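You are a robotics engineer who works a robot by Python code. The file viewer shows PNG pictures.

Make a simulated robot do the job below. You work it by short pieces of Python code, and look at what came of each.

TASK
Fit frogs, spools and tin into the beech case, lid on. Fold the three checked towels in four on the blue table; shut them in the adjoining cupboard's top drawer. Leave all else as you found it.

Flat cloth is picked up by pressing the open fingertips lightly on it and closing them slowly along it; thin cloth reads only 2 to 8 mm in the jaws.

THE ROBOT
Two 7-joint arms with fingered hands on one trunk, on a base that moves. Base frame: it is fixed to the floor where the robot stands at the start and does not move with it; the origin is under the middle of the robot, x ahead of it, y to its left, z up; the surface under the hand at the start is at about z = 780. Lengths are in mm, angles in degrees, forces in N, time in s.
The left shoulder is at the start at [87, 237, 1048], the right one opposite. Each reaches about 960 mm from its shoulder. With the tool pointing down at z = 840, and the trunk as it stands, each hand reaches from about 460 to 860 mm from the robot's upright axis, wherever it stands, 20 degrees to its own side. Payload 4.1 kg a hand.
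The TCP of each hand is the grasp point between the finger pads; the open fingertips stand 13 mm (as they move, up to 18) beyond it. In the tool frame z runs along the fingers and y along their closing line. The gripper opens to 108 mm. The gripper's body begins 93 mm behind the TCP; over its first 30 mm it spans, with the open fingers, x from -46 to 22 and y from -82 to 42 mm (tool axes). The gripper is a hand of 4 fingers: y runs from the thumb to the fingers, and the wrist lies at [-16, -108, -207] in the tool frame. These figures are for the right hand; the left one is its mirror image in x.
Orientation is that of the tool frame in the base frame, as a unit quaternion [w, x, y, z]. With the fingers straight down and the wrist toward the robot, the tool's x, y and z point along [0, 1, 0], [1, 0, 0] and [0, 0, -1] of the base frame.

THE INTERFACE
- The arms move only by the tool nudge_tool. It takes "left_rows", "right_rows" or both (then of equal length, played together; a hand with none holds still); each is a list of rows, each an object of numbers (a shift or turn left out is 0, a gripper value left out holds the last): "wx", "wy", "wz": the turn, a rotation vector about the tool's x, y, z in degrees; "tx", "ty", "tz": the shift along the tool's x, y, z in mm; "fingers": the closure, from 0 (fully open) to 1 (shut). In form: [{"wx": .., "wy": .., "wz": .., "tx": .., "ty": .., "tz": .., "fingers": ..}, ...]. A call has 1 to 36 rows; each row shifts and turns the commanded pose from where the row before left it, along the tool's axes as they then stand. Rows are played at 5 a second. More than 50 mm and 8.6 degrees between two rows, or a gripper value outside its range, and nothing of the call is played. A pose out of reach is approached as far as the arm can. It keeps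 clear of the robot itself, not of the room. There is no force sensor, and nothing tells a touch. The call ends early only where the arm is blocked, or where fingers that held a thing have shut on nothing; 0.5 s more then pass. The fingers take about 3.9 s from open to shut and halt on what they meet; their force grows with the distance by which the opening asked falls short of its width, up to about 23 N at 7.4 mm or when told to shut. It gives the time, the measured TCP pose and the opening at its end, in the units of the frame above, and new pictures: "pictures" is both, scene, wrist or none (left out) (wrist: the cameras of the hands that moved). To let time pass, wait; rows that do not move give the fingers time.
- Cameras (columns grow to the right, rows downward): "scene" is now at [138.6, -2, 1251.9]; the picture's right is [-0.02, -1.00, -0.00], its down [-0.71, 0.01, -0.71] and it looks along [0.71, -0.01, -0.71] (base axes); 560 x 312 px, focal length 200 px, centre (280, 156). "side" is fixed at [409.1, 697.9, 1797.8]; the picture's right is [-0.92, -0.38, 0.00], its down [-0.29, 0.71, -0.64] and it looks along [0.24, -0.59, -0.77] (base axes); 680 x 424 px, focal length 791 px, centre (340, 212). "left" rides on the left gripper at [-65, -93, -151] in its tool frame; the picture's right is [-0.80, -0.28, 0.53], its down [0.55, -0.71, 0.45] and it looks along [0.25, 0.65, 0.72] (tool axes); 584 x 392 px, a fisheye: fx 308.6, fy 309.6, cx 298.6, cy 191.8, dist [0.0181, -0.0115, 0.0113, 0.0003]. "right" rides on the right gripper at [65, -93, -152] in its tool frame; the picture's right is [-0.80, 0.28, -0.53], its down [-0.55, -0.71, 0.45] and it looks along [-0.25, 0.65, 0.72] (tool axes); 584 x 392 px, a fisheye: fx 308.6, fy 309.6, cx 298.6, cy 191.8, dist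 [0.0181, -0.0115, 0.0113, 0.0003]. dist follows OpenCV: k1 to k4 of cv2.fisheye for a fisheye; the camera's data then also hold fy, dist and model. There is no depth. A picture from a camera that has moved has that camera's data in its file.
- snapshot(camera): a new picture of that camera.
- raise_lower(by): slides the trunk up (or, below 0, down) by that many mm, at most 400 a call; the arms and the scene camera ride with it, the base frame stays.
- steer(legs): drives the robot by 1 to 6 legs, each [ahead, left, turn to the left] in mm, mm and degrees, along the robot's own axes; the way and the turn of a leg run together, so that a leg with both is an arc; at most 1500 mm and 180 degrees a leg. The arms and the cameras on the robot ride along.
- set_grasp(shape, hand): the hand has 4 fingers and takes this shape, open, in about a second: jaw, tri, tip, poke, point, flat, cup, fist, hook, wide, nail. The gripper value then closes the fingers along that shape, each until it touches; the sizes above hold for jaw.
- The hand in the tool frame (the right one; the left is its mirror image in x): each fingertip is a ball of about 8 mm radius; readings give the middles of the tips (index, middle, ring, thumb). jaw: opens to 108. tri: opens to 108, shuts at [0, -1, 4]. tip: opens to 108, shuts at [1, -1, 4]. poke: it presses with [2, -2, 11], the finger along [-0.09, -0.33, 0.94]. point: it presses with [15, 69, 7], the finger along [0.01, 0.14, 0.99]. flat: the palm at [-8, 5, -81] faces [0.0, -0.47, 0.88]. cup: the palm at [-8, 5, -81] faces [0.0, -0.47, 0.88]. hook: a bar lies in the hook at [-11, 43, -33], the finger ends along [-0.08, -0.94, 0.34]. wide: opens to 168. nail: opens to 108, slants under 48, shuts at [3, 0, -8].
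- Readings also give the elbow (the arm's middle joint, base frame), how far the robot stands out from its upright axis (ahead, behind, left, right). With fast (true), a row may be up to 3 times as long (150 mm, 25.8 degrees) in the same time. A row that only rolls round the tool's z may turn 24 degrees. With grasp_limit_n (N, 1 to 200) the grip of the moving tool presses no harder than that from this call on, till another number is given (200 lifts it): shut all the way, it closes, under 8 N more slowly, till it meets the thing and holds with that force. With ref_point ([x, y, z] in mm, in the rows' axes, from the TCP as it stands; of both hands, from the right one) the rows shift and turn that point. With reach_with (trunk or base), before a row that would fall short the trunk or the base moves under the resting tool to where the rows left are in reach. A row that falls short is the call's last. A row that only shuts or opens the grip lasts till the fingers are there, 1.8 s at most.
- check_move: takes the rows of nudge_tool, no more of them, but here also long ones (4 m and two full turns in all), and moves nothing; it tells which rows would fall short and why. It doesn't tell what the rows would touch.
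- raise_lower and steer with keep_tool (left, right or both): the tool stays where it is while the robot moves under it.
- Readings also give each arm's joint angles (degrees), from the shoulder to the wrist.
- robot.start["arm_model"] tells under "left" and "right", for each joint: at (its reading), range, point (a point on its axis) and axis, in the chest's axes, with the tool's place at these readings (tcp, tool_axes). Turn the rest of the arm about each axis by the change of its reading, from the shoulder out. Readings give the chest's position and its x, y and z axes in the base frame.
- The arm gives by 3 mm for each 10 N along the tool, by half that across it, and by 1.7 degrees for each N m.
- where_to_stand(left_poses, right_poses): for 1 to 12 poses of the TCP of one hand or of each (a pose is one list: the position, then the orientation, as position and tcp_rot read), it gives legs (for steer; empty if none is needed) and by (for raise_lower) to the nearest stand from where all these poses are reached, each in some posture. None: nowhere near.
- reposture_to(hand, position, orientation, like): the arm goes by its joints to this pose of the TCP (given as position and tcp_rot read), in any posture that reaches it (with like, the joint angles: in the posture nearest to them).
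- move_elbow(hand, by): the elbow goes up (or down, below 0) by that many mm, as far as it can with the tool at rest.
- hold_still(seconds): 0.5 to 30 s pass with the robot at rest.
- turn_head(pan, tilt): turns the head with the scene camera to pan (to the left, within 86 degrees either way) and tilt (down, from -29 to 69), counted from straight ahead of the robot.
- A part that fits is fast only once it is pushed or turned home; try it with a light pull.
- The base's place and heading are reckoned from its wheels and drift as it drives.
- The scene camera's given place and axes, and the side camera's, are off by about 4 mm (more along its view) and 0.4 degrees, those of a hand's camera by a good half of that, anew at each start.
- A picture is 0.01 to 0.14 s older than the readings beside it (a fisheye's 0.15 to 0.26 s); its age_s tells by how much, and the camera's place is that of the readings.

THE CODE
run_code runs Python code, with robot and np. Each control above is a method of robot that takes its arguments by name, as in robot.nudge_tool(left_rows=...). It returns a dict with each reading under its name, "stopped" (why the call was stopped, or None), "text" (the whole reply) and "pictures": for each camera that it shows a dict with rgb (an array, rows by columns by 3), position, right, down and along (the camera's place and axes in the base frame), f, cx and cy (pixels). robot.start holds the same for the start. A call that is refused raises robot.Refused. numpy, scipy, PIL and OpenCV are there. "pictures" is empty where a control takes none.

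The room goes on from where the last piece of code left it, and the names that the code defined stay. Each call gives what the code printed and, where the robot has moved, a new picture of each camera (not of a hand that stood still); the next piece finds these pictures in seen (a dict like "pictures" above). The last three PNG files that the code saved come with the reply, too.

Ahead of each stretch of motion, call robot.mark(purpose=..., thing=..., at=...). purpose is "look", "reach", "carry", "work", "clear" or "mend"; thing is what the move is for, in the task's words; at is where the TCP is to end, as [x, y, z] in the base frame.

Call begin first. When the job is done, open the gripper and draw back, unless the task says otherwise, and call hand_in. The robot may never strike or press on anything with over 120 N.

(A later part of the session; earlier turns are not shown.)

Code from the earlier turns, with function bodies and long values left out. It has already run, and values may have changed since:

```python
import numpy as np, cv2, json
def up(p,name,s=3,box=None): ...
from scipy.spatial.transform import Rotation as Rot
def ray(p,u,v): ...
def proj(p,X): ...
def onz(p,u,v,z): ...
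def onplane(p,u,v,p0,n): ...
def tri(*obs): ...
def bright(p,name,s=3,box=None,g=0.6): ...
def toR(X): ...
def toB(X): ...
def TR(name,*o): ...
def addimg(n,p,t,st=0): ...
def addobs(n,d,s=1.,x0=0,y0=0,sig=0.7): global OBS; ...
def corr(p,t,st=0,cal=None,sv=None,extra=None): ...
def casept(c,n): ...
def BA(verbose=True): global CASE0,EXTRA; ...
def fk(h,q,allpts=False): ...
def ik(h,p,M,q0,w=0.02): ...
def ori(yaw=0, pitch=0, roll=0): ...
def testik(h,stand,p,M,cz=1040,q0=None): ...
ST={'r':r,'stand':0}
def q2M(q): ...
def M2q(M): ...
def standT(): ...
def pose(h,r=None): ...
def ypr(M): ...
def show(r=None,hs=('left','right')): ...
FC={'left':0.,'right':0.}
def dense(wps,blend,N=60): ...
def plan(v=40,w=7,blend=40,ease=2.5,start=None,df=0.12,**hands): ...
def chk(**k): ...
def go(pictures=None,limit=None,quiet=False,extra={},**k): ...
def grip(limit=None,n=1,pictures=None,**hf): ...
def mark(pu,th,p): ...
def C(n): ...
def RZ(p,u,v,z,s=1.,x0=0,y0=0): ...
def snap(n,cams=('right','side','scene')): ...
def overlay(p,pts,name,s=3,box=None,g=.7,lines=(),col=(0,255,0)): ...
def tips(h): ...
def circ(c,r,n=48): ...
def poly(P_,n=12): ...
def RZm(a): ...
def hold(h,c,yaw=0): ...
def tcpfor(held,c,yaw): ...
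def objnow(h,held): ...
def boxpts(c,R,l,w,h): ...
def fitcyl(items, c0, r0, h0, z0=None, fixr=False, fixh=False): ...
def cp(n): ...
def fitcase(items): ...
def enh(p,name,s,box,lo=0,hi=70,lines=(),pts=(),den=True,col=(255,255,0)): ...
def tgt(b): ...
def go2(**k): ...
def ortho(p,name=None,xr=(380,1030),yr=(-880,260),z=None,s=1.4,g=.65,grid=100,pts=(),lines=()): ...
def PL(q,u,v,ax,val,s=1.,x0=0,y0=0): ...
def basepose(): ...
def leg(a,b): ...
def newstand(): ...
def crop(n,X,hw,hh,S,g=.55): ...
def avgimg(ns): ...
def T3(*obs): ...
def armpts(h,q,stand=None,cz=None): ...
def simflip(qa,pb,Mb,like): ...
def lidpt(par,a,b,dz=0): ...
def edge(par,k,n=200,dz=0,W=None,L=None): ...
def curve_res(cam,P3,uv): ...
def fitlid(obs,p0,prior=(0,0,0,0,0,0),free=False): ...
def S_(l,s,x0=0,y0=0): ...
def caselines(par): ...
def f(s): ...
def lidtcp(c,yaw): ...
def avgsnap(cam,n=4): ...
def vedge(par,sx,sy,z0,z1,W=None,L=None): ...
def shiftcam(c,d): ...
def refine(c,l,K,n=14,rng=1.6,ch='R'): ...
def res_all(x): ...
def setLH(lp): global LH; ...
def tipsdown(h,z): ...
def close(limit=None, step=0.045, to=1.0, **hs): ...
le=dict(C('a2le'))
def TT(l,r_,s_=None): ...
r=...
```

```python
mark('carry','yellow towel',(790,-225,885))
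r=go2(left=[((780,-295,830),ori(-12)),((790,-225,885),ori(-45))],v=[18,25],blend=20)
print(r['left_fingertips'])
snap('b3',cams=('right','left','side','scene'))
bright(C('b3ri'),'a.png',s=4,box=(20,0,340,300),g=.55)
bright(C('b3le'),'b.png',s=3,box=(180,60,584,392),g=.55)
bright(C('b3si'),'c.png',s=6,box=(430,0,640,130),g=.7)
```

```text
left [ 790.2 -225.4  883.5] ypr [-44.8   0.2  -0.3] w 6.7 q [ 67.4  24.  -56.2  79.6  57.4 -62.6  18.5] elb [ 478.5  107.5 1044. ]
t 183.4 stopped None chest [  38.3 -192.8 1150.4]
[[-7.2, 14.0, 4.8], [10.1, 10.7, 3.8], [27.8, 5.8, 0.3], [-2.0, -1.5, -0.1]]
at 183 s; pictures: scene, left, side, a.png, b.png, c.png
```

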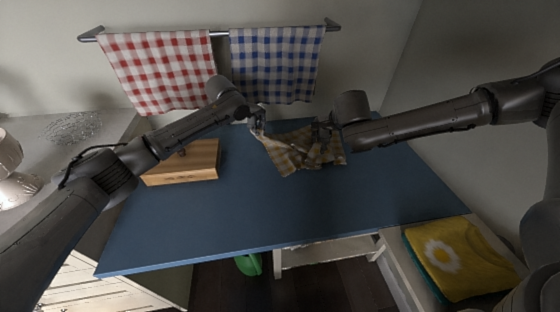

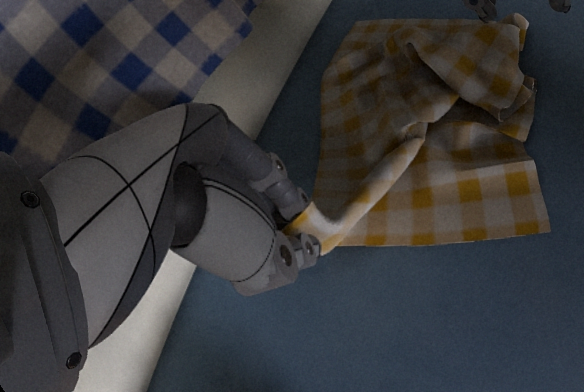

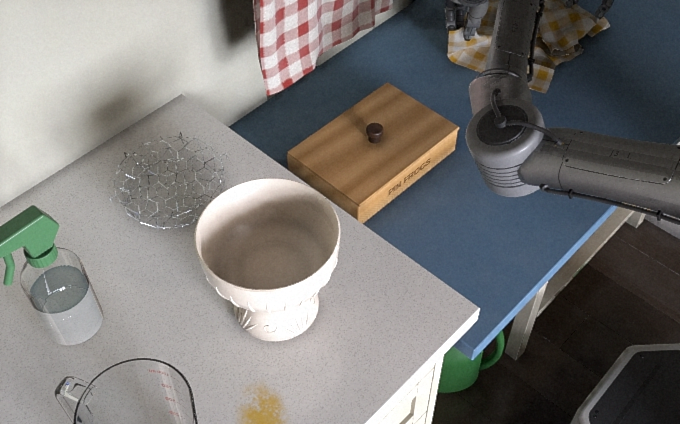

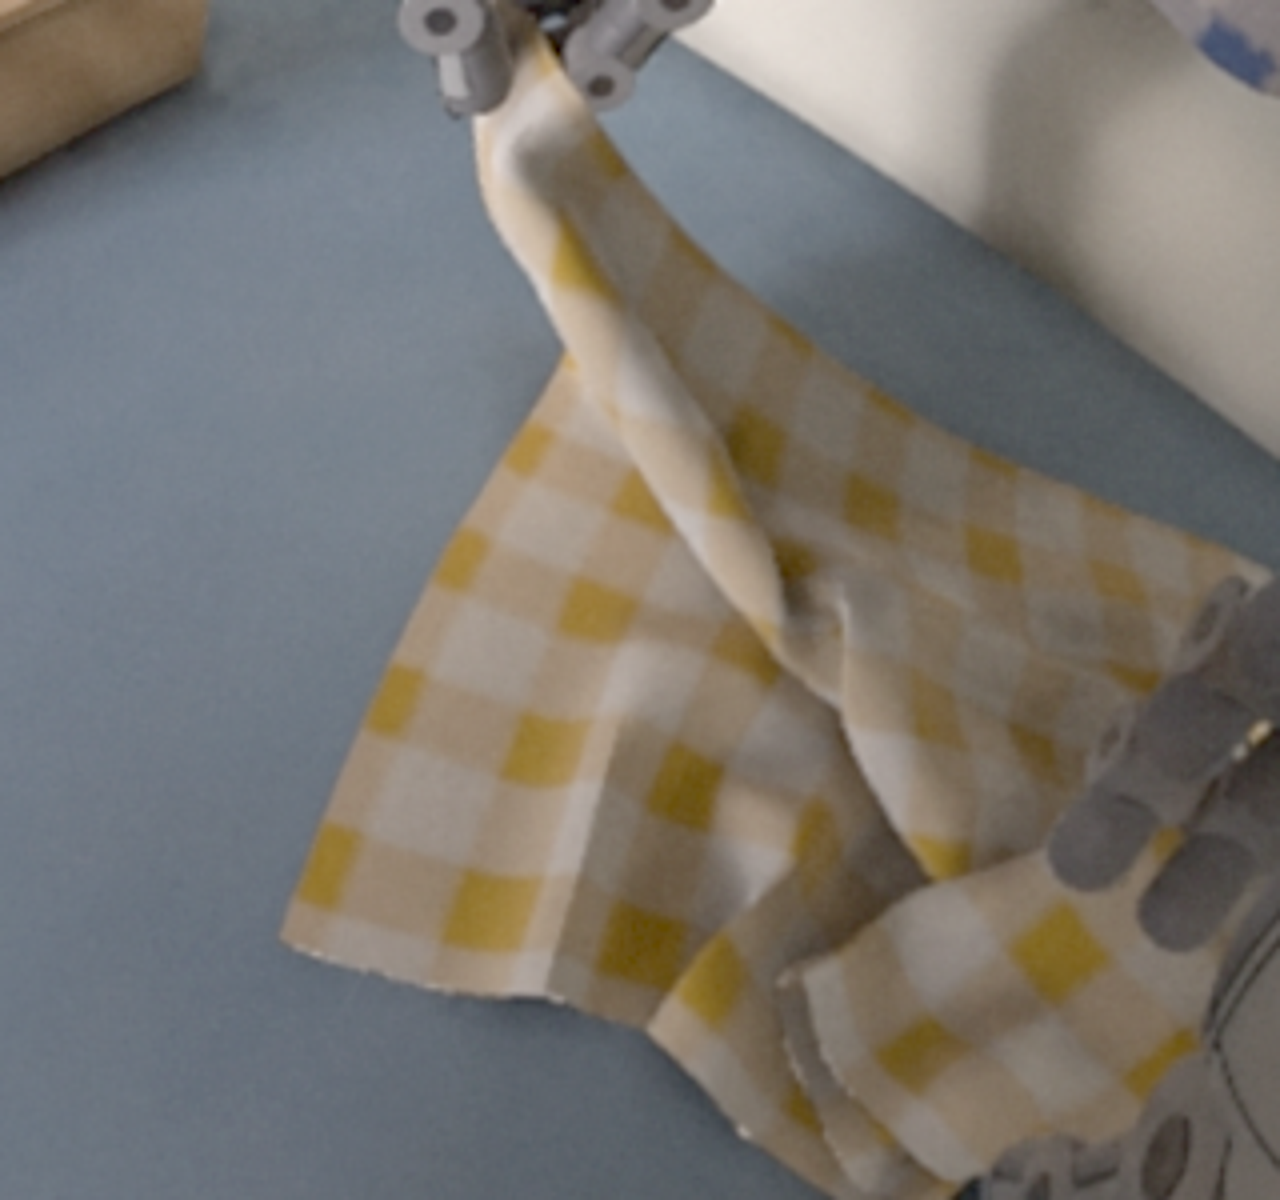

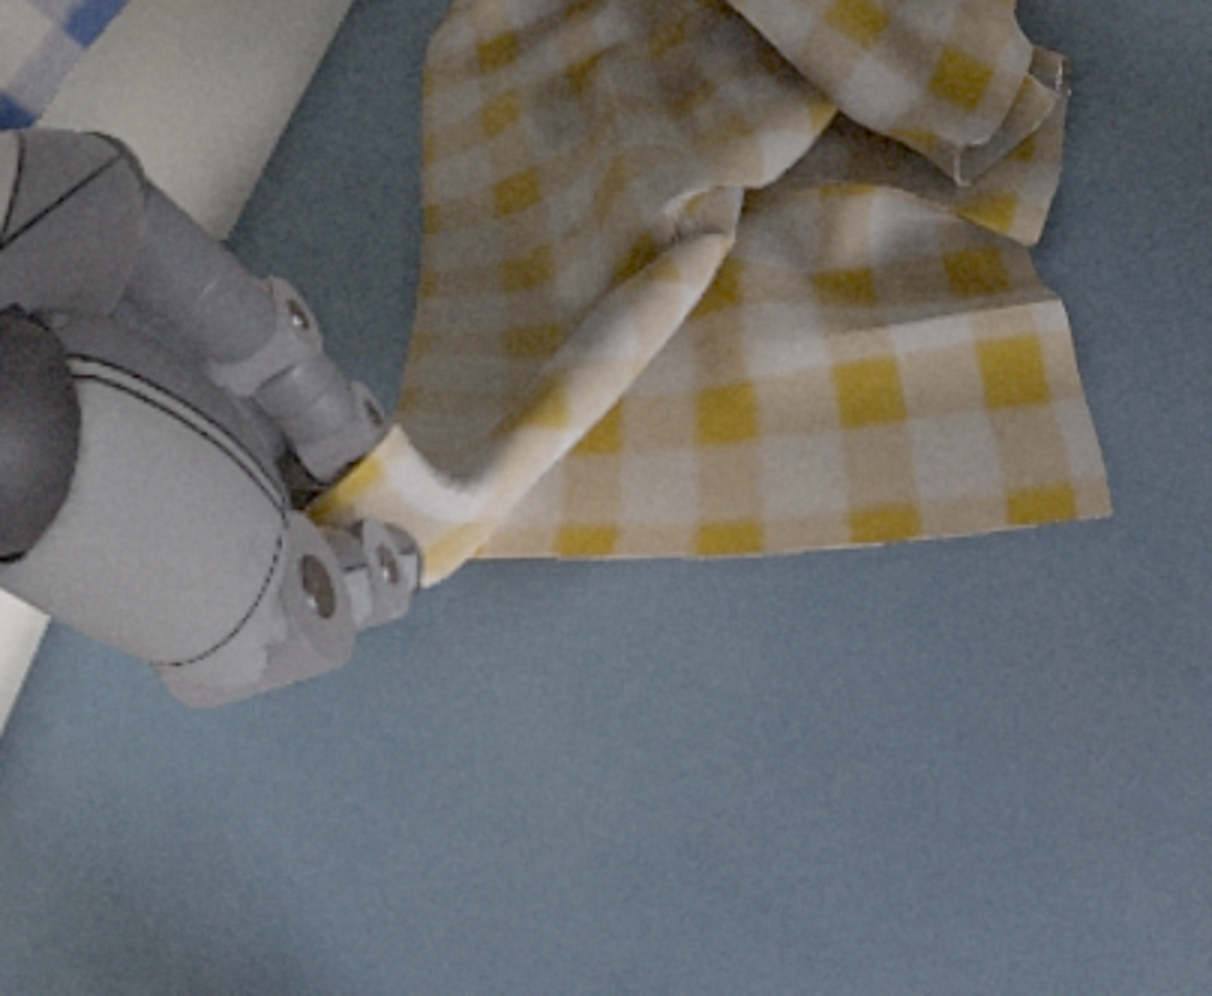

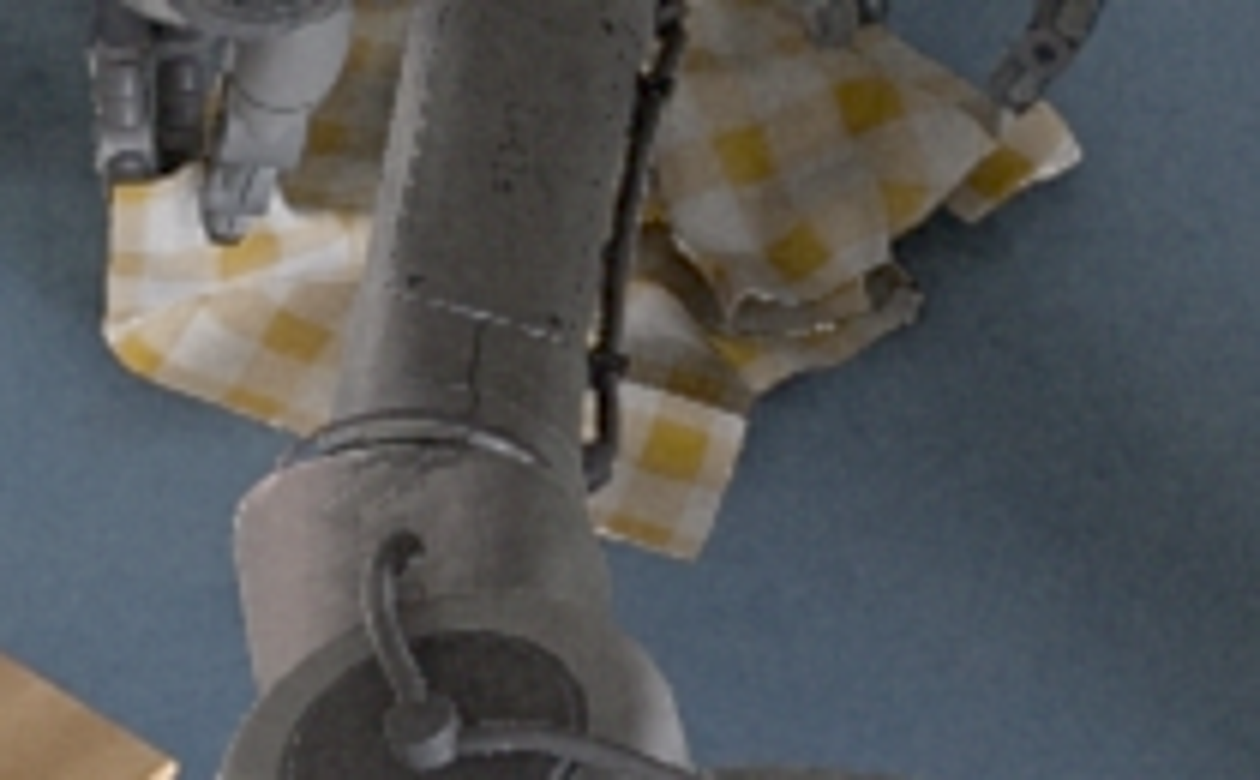

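```python
def TT(r_,l,s_=None):
    o=[('b3le',)+l+(3,180,60),('b3ri',)+r_+(4,20,0)]+([('b3si',)+s_+(6,430,0)] if s_ else []); return T3(*o)
print('A',TT((282,938),(1110,514),(697,558)),RZ(C('b3ri'),282,938,784,4,20,0))
print('ridge end',TT((548,993),(1060,300),(745,418)))
print('valley',TT((648,1030),(1030,247)))
print('y1b',TT((490,912),(1012,372),(680,445)),'y3b',TT((545,750),(868,392)))
print('y1',TT((330,865),(1040,505)),'y3',TT((395,700),(885,525)),'y5',TT((460,558),(728,538)))
print('y1c',TT((642,942),(975,272)))
```

```text
A (array([ 643.5, -302.2,  784.2]), [2.5, 1.8, 2.0]) [ 644.2 -300.3  784. ]
ridge end (array([ 663.7, -357.3,  796.1]), [2.8, 1.4, 2.0])
valley (array([ 672.3, -379.2,  791.9]), [2.1, 2.1])
y1b (array([ 674.9, -337.2,  790. ]), [2.9, 1.8, 1.6]) y3b (array([ 716.1, -325.5,  792.1]), [2.1, 2.1])
y1 (array([ 663.5, -301.4,  789.5]), [1.4, 1.4]) y3 (array([ 705. , -289.1,  789.5]), [1.4, 1.4]) y5 (array([ 747.2, -277.2,  790.2]), [1.8, 1.8])
y1c (array([ 688.9, -368.3,  792.4]), [2.0, 2.0])
at 183 s; pictures: none, as the robot has not moved
```

```python
mark('reach','yellow towel',(679,-323,794))
MA=ori(-29,-2)
r=go2(right=[((679,-328,835),MA,.58),((679,-323,805),MA),((679,-323,790.5),MA)],v=[35,20,7],blend=[25,5])
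print(r['right_fingertips'])
snap('b4',cams=('right','left'))
close(right=1,step=.045)
snap('b5',cams=('right','left'))
bright(C('b4ri'),'a.png',s=4,box=(150,130,400,360),g=.55)
bright(C('b5ri'),'b.png',s=5,box=(150,130,400,360),g=.55)
bright(C('b5le'),'c.png',s=5,box=(380,80,584,300),g=.55)
```

```text
right [ 680.1 -323.2  793.6] ypr [-29.1  -1.3   0.1] w 44.5 q [ 76.8  44.8 -98.8 111.6  42.3 -82.3 125.6] elb [ 473.2 -586.8 1129. ]
t 186.1 stopped None chest [  38.  -191.9 1149.8]
[[9.9, 29.7, 4.4], [-9.6, 29.9, 3.7], [-27.0, -8.6, -59.2], [-2.4, -31.0, 3.1]]
right w 6.1 [[8.5, 11.4, 3.4], [-9.2, 2.8, -1.1], [-27.0, -5.5, -70.0], [3.5, 2.6, -1.5]] [ 679.4 -323.7  792.7] None 189.2
at 189 s; pictures: scene, right, side, a.png, b.png, c.png
```

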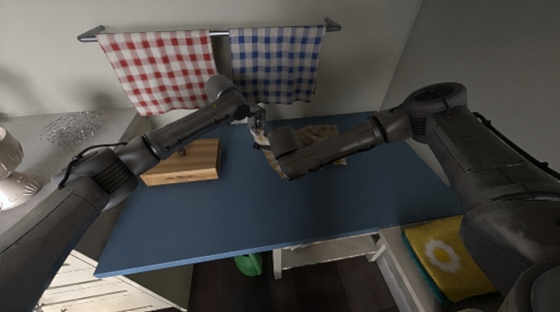

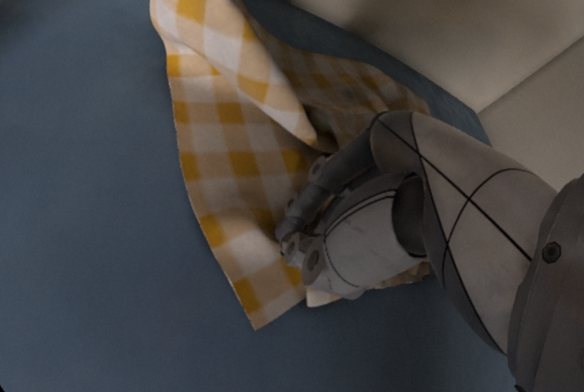

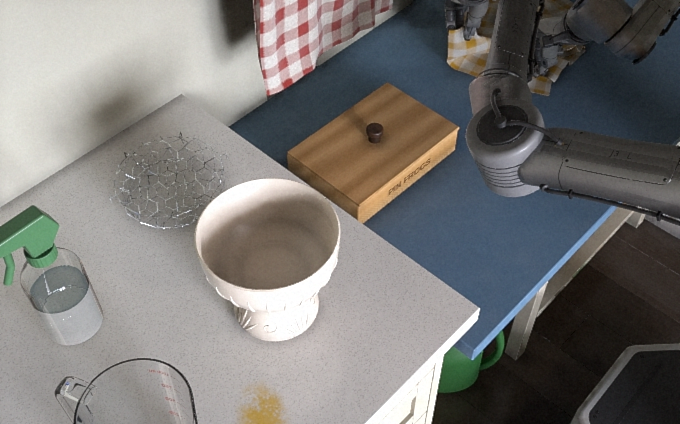

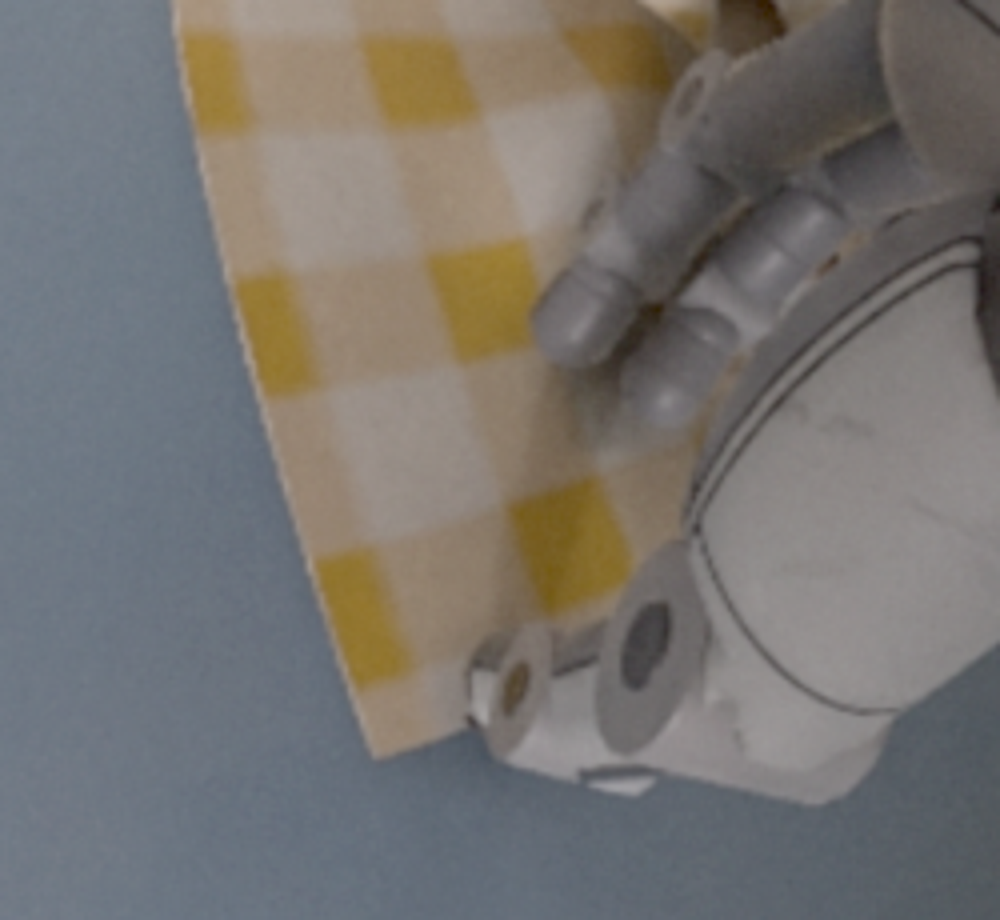

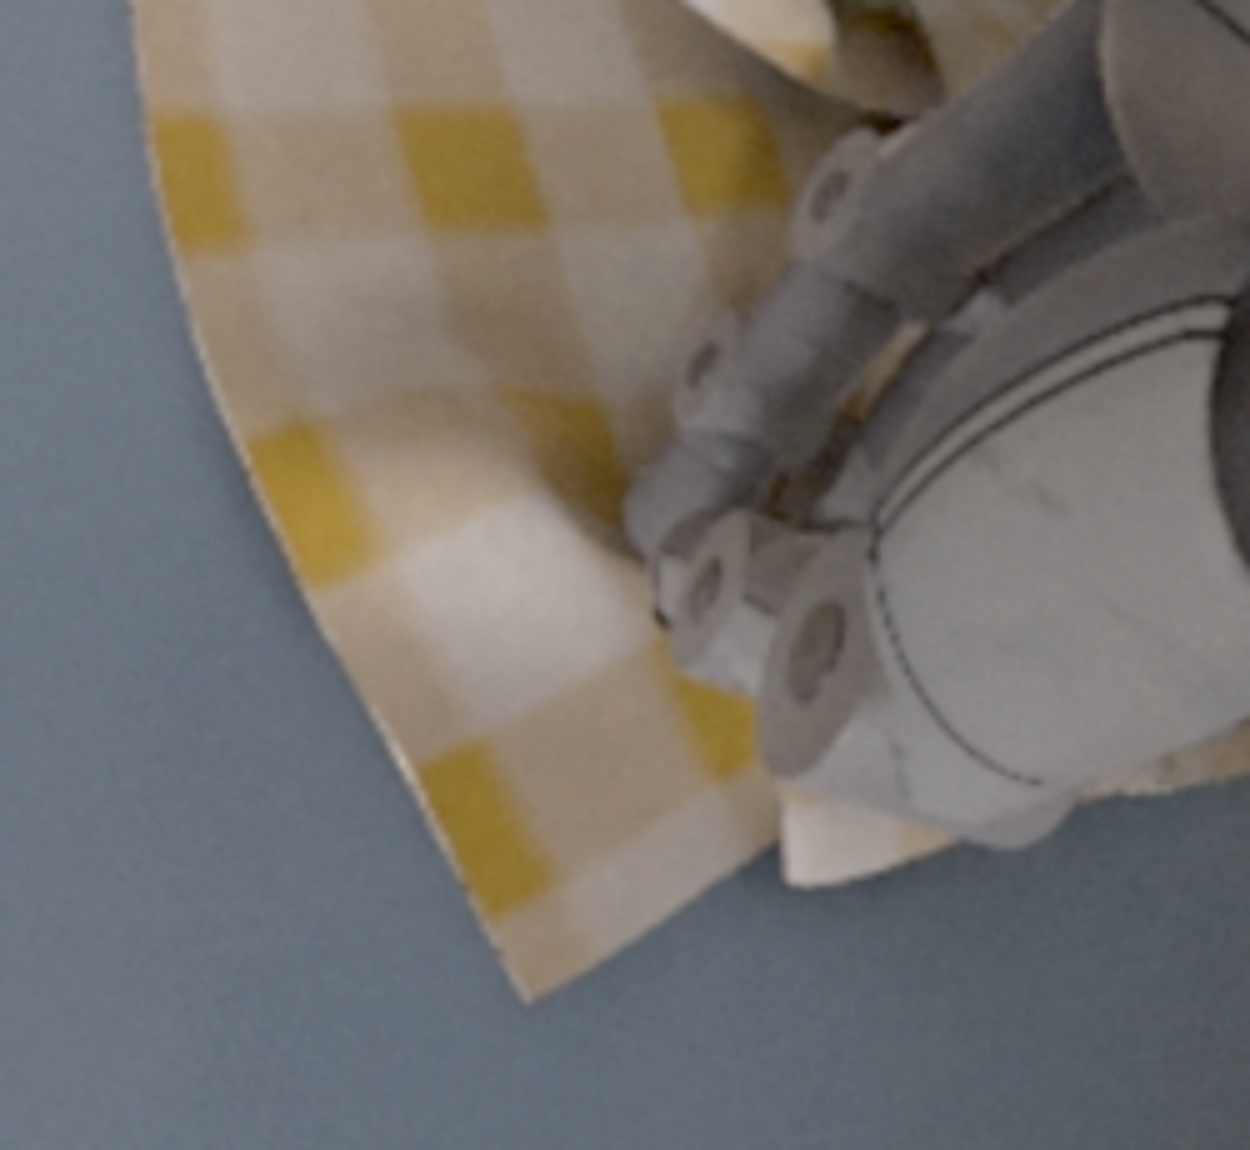

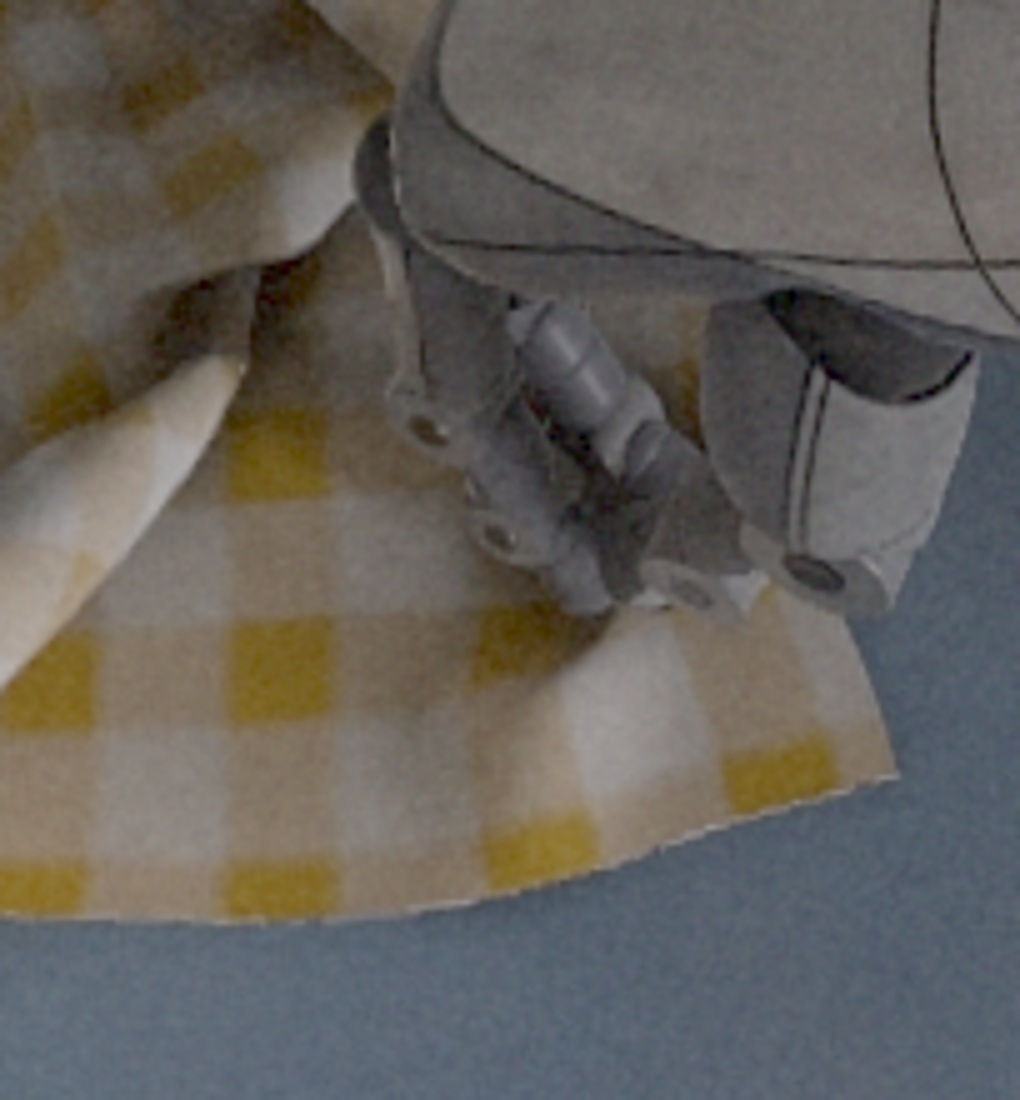

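```python
mark('carry','yellow towel',(670,-335,830))
p,M=pose('right')
r=go2(right=[(p+[-3,-5,40],ori(-22))],v=12)
print(r['right_fingertips'])
snap('b6',cams=('right','left'))
bright(C('b6ri'),'b.png',s=4,box=(120,100,420,390),g=.55)
bright(C('b6le'),'c.png',s=5,box=(380,60,584,300),g=.55)
```

```text
right [ 676.9 -327.9  830.4] ypr [-22.   -0.3   0.1] w 0.6 q [ 79.7  49.2 -98.7 116.8  41.5 -80.  120.2] elb [ 465.7 -606.8 1157. ]
t 191.0 stopped None chest [  38.6 -192.2 1150. ]
[[9.8, 11.3, 5.2], [-10.1, 0.6, 0.1], [-27.2, -3.8, -72.7], [2.2, 1.6, -0.1]]
at 191 s; pictures: scene, right, side, b.png, c.png
```

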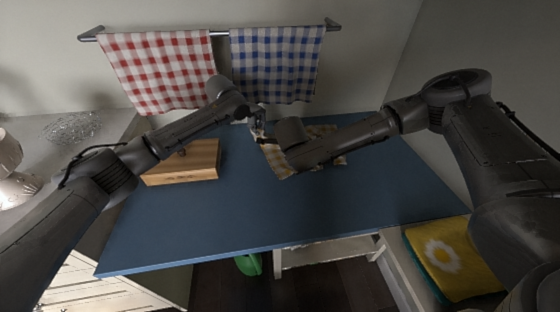

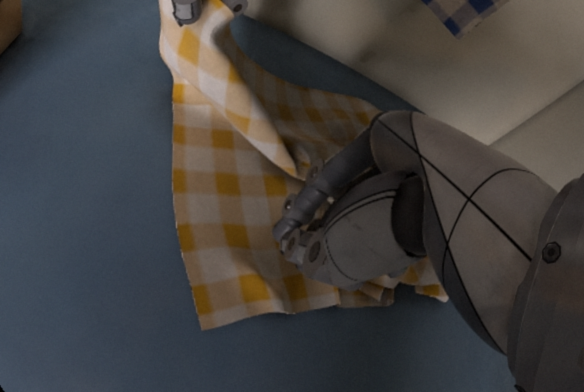

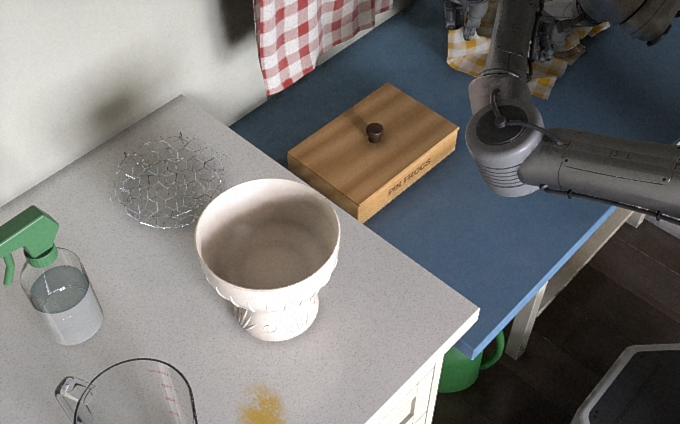

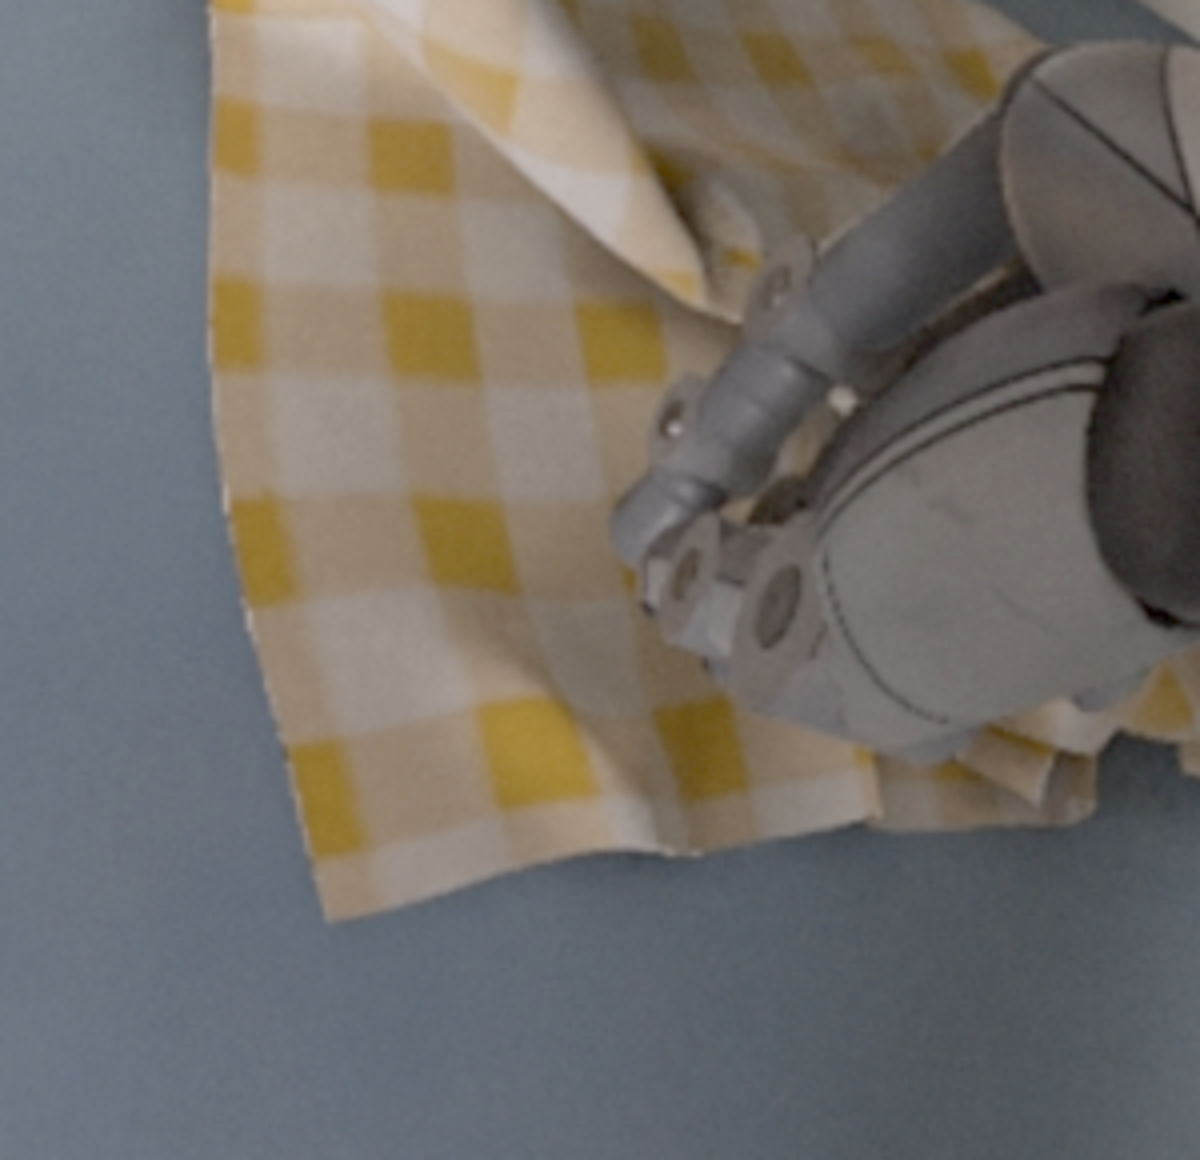

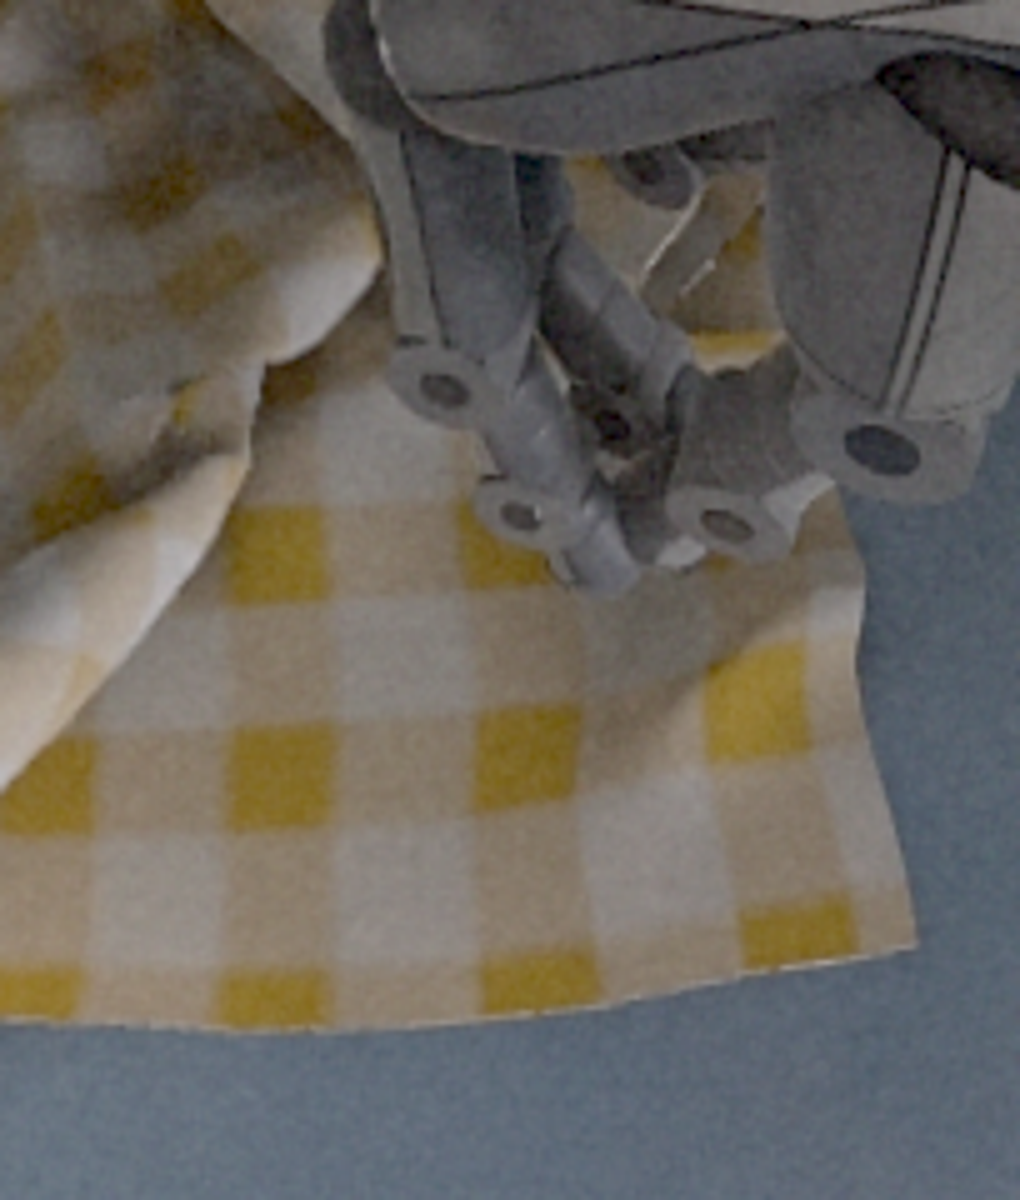

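```python
def TT(r_,l): return T3(('b6le',)+l+(5,380,60),('b6ri',)+r_+(4,120,100))
A0=RZ(C('b6ri'),328,922,783.5,4,120,100); A1=RZ(C('b6ri'),222,470,783.5,4,120,100); A2=RZ(C('b6ri'),580,852,786,4,120,100)
print(TT((328,922),(917,945)),A0,A1,A2,TT((690,855),(862,575)),TT((878,815),(835,480)) )
e1=(A1-A0)/np.linalg.norm(A1-A0); ang=np.degrees(np.arctan2(e1[1],e1[0])); print(ang); e2=np.array([e1[1],-e1[0],0])
cA=A0+24*e1+43*e2; print(cA)
mark('mend','yellow towel',np.r_[cA[:2],794])
r=go2(right=[(np.r_[cA[:2],828],ori(ang+90,-1.5),.5)],v=20,w=8.3,df=.05,ease=1.5)
print(r['right_fingertips'])
snap('b7',cams=('right','left','scene'))
def landing(h,c,M): return [np.r_[c[:2],784]+M@np.array([t[0],t[1],0]) for t in np.array(ST['r'][h+'_fingertips'])[[0,1,3]]]
tg=landing('right',cA,ori(ang+90))
overlay(C('b7ri'),tg,'a.png',s=4,box=(120,100,420,390),g=.55)
overlay(C('b7le'),tg,'b.png',s=5,box=(380,60,584,300),g=.55)
```

```text
(array([ 631.8, -287.3,  790. ]), [3.0, 3.0]) [ 631.4 -286.1  783.5] [ 705.6 -260.9  783.5] [ 646.7 -329.9  786. ] (array([ 646.6, -350.3,  791.1]), [0.9, 0.9]) (array([ 651.7, -357.8,  821.9]), [8.1, 8.1])
18.76642828838025
[ 668.  -319.1  783.5]
right [ 667.1 -318.2  828.9] ypr [108.9  -1.8  -0. ] w 52.2 q [ 102.2   40.9 -143.6   80.7   10.3   45.9   55. ] elb [ 484.6 -531.4 1264. ]
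t 195.8 stopped None chest [  39.  -192.1 1149.5]
[[8.1, 34.3, 4.0], [-9.6, 34.8, 3.7], [-27.3, -8.7, -60.5], [-3.0, -35.4, 3.0]]
at 196 s; pictures: scene, right, side, a.png, b.png
```

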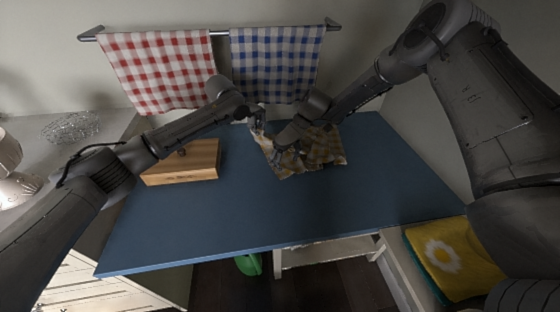

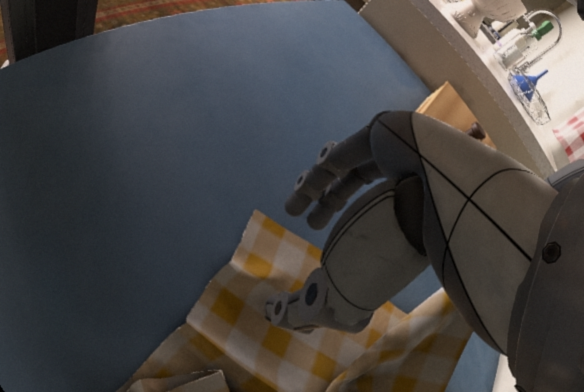

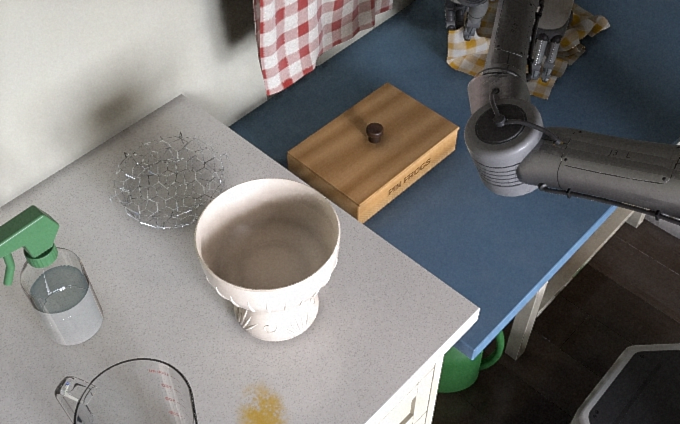

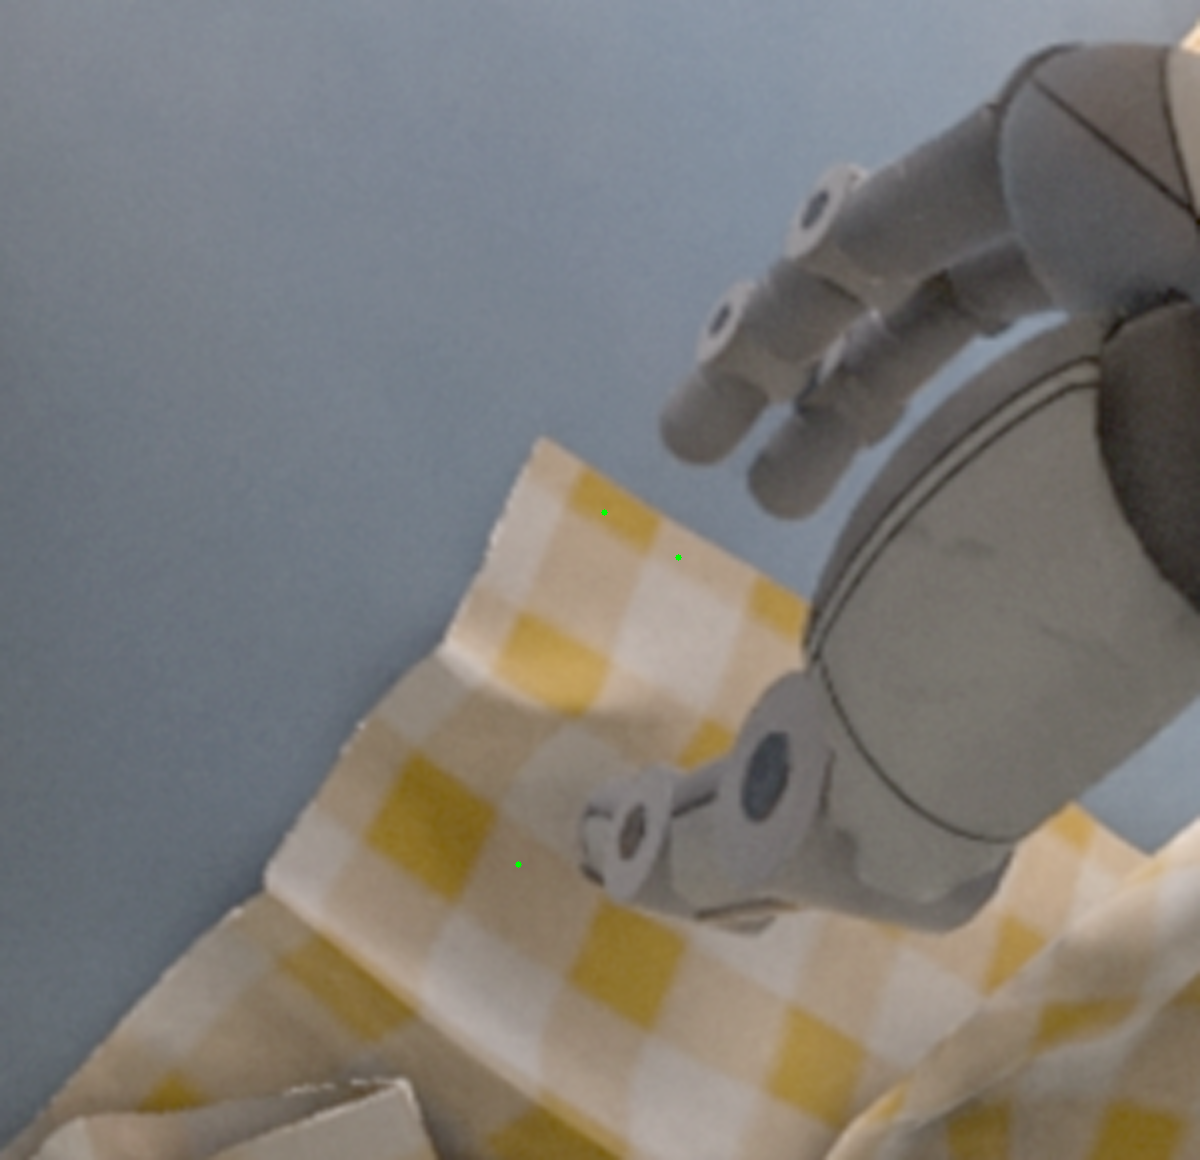

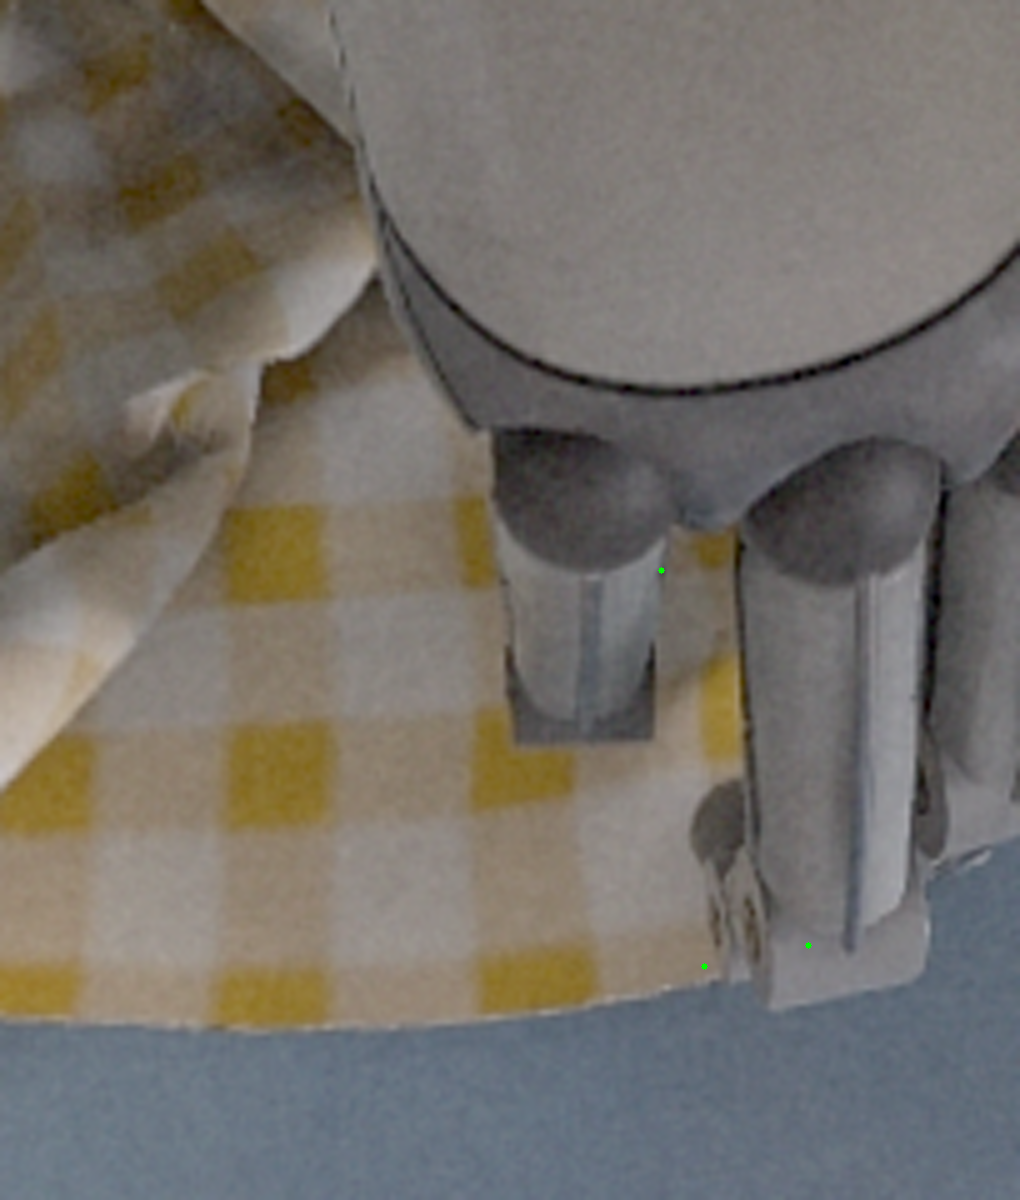

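```python
def pinch(hs,shift=14,dp=-1.5,step=.031,to=1.,limit=None):
    n=int(np.ceil(max((to-FC[h])/step for h in hs)))
    kw={}
    for h in hs:
        p,M=pose(h); d=-M[:,1]*[1,1,0]; d=d/np.linalg.norm(d)*shift/n; rows=[]
        for i in range(n):
            t=M.T@d; rows.append(dict(tx=float(t[0]),ty=float(t[1]),tz=float(t[2]),wx=-dp/n,fingers=float(FC[h]+(to-FC[h])*(i+1)/n)))
            M=M@Rot.from_euler('x',-dp/n,degrees=True).as_matrix()
        kw[h+'_rows']=rows
    if limit: kw['grasp_limit_n']=limit
    r=robot.nudge_tool(**kw); ST['r']=r
    for h in hs: FC[h]=to; print(h,'w',r[h+'_grip_width'],r[h+'_fingertips'],pose(h)[0].round(1),ypr(pose(h)[1]),r['stopped'],r['time'])
    return r
MA=ori(ang+90,-1.5)
r=go2(right=[(np.r_[cA[:2],803],MA),(np.r_[cA[:2],789.5],MA)],v=[16,7],blend=3)
print(r['right_fingertips'])
snap('b8',cams=('right',))
pinch(['right'])
snap('b9',cams=('right','left'))
bright(C('b8ri'),'a.png',s=4,box=(150,130,400,360),g=.55)
bright(C('b9ri'),'b.png',s=5,box=(150,130,400,360),g=.55)
bright(C('b9le'),'c.png',s=5,box=(380,80,584,300),g=.55)
```

```text
right [ 668.5 -318.2  793.7] ypr [108.9  -0.9   0.2] w 51.8 q [  92.7   42.6 -132.7   74.6   -2.2   46.9   61.8] elb [ 487.  -555.1 1209. ]
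t 197.5 stopped None chest [  37.9 -192.1 1149.2]
[[8.1, 34.3, 4.0], [-8.9, 33.8, 4.1], [-27.3, -8.7, -60.5], [-3.0, -35.4, 3.0]]
right w 9.0 [[7.9, 9.8, 2.8], [-9.4, 9.6, 3.4], [-26.6, -7.6, -68.7], [1.3, -6.9, 1.3]] [ 673.2 -330.6  792.9] [108.7  -2.7  -0. ] None 201.4
at 201 s; pictures: scene, right, side, a.png, b.png, c.png
```

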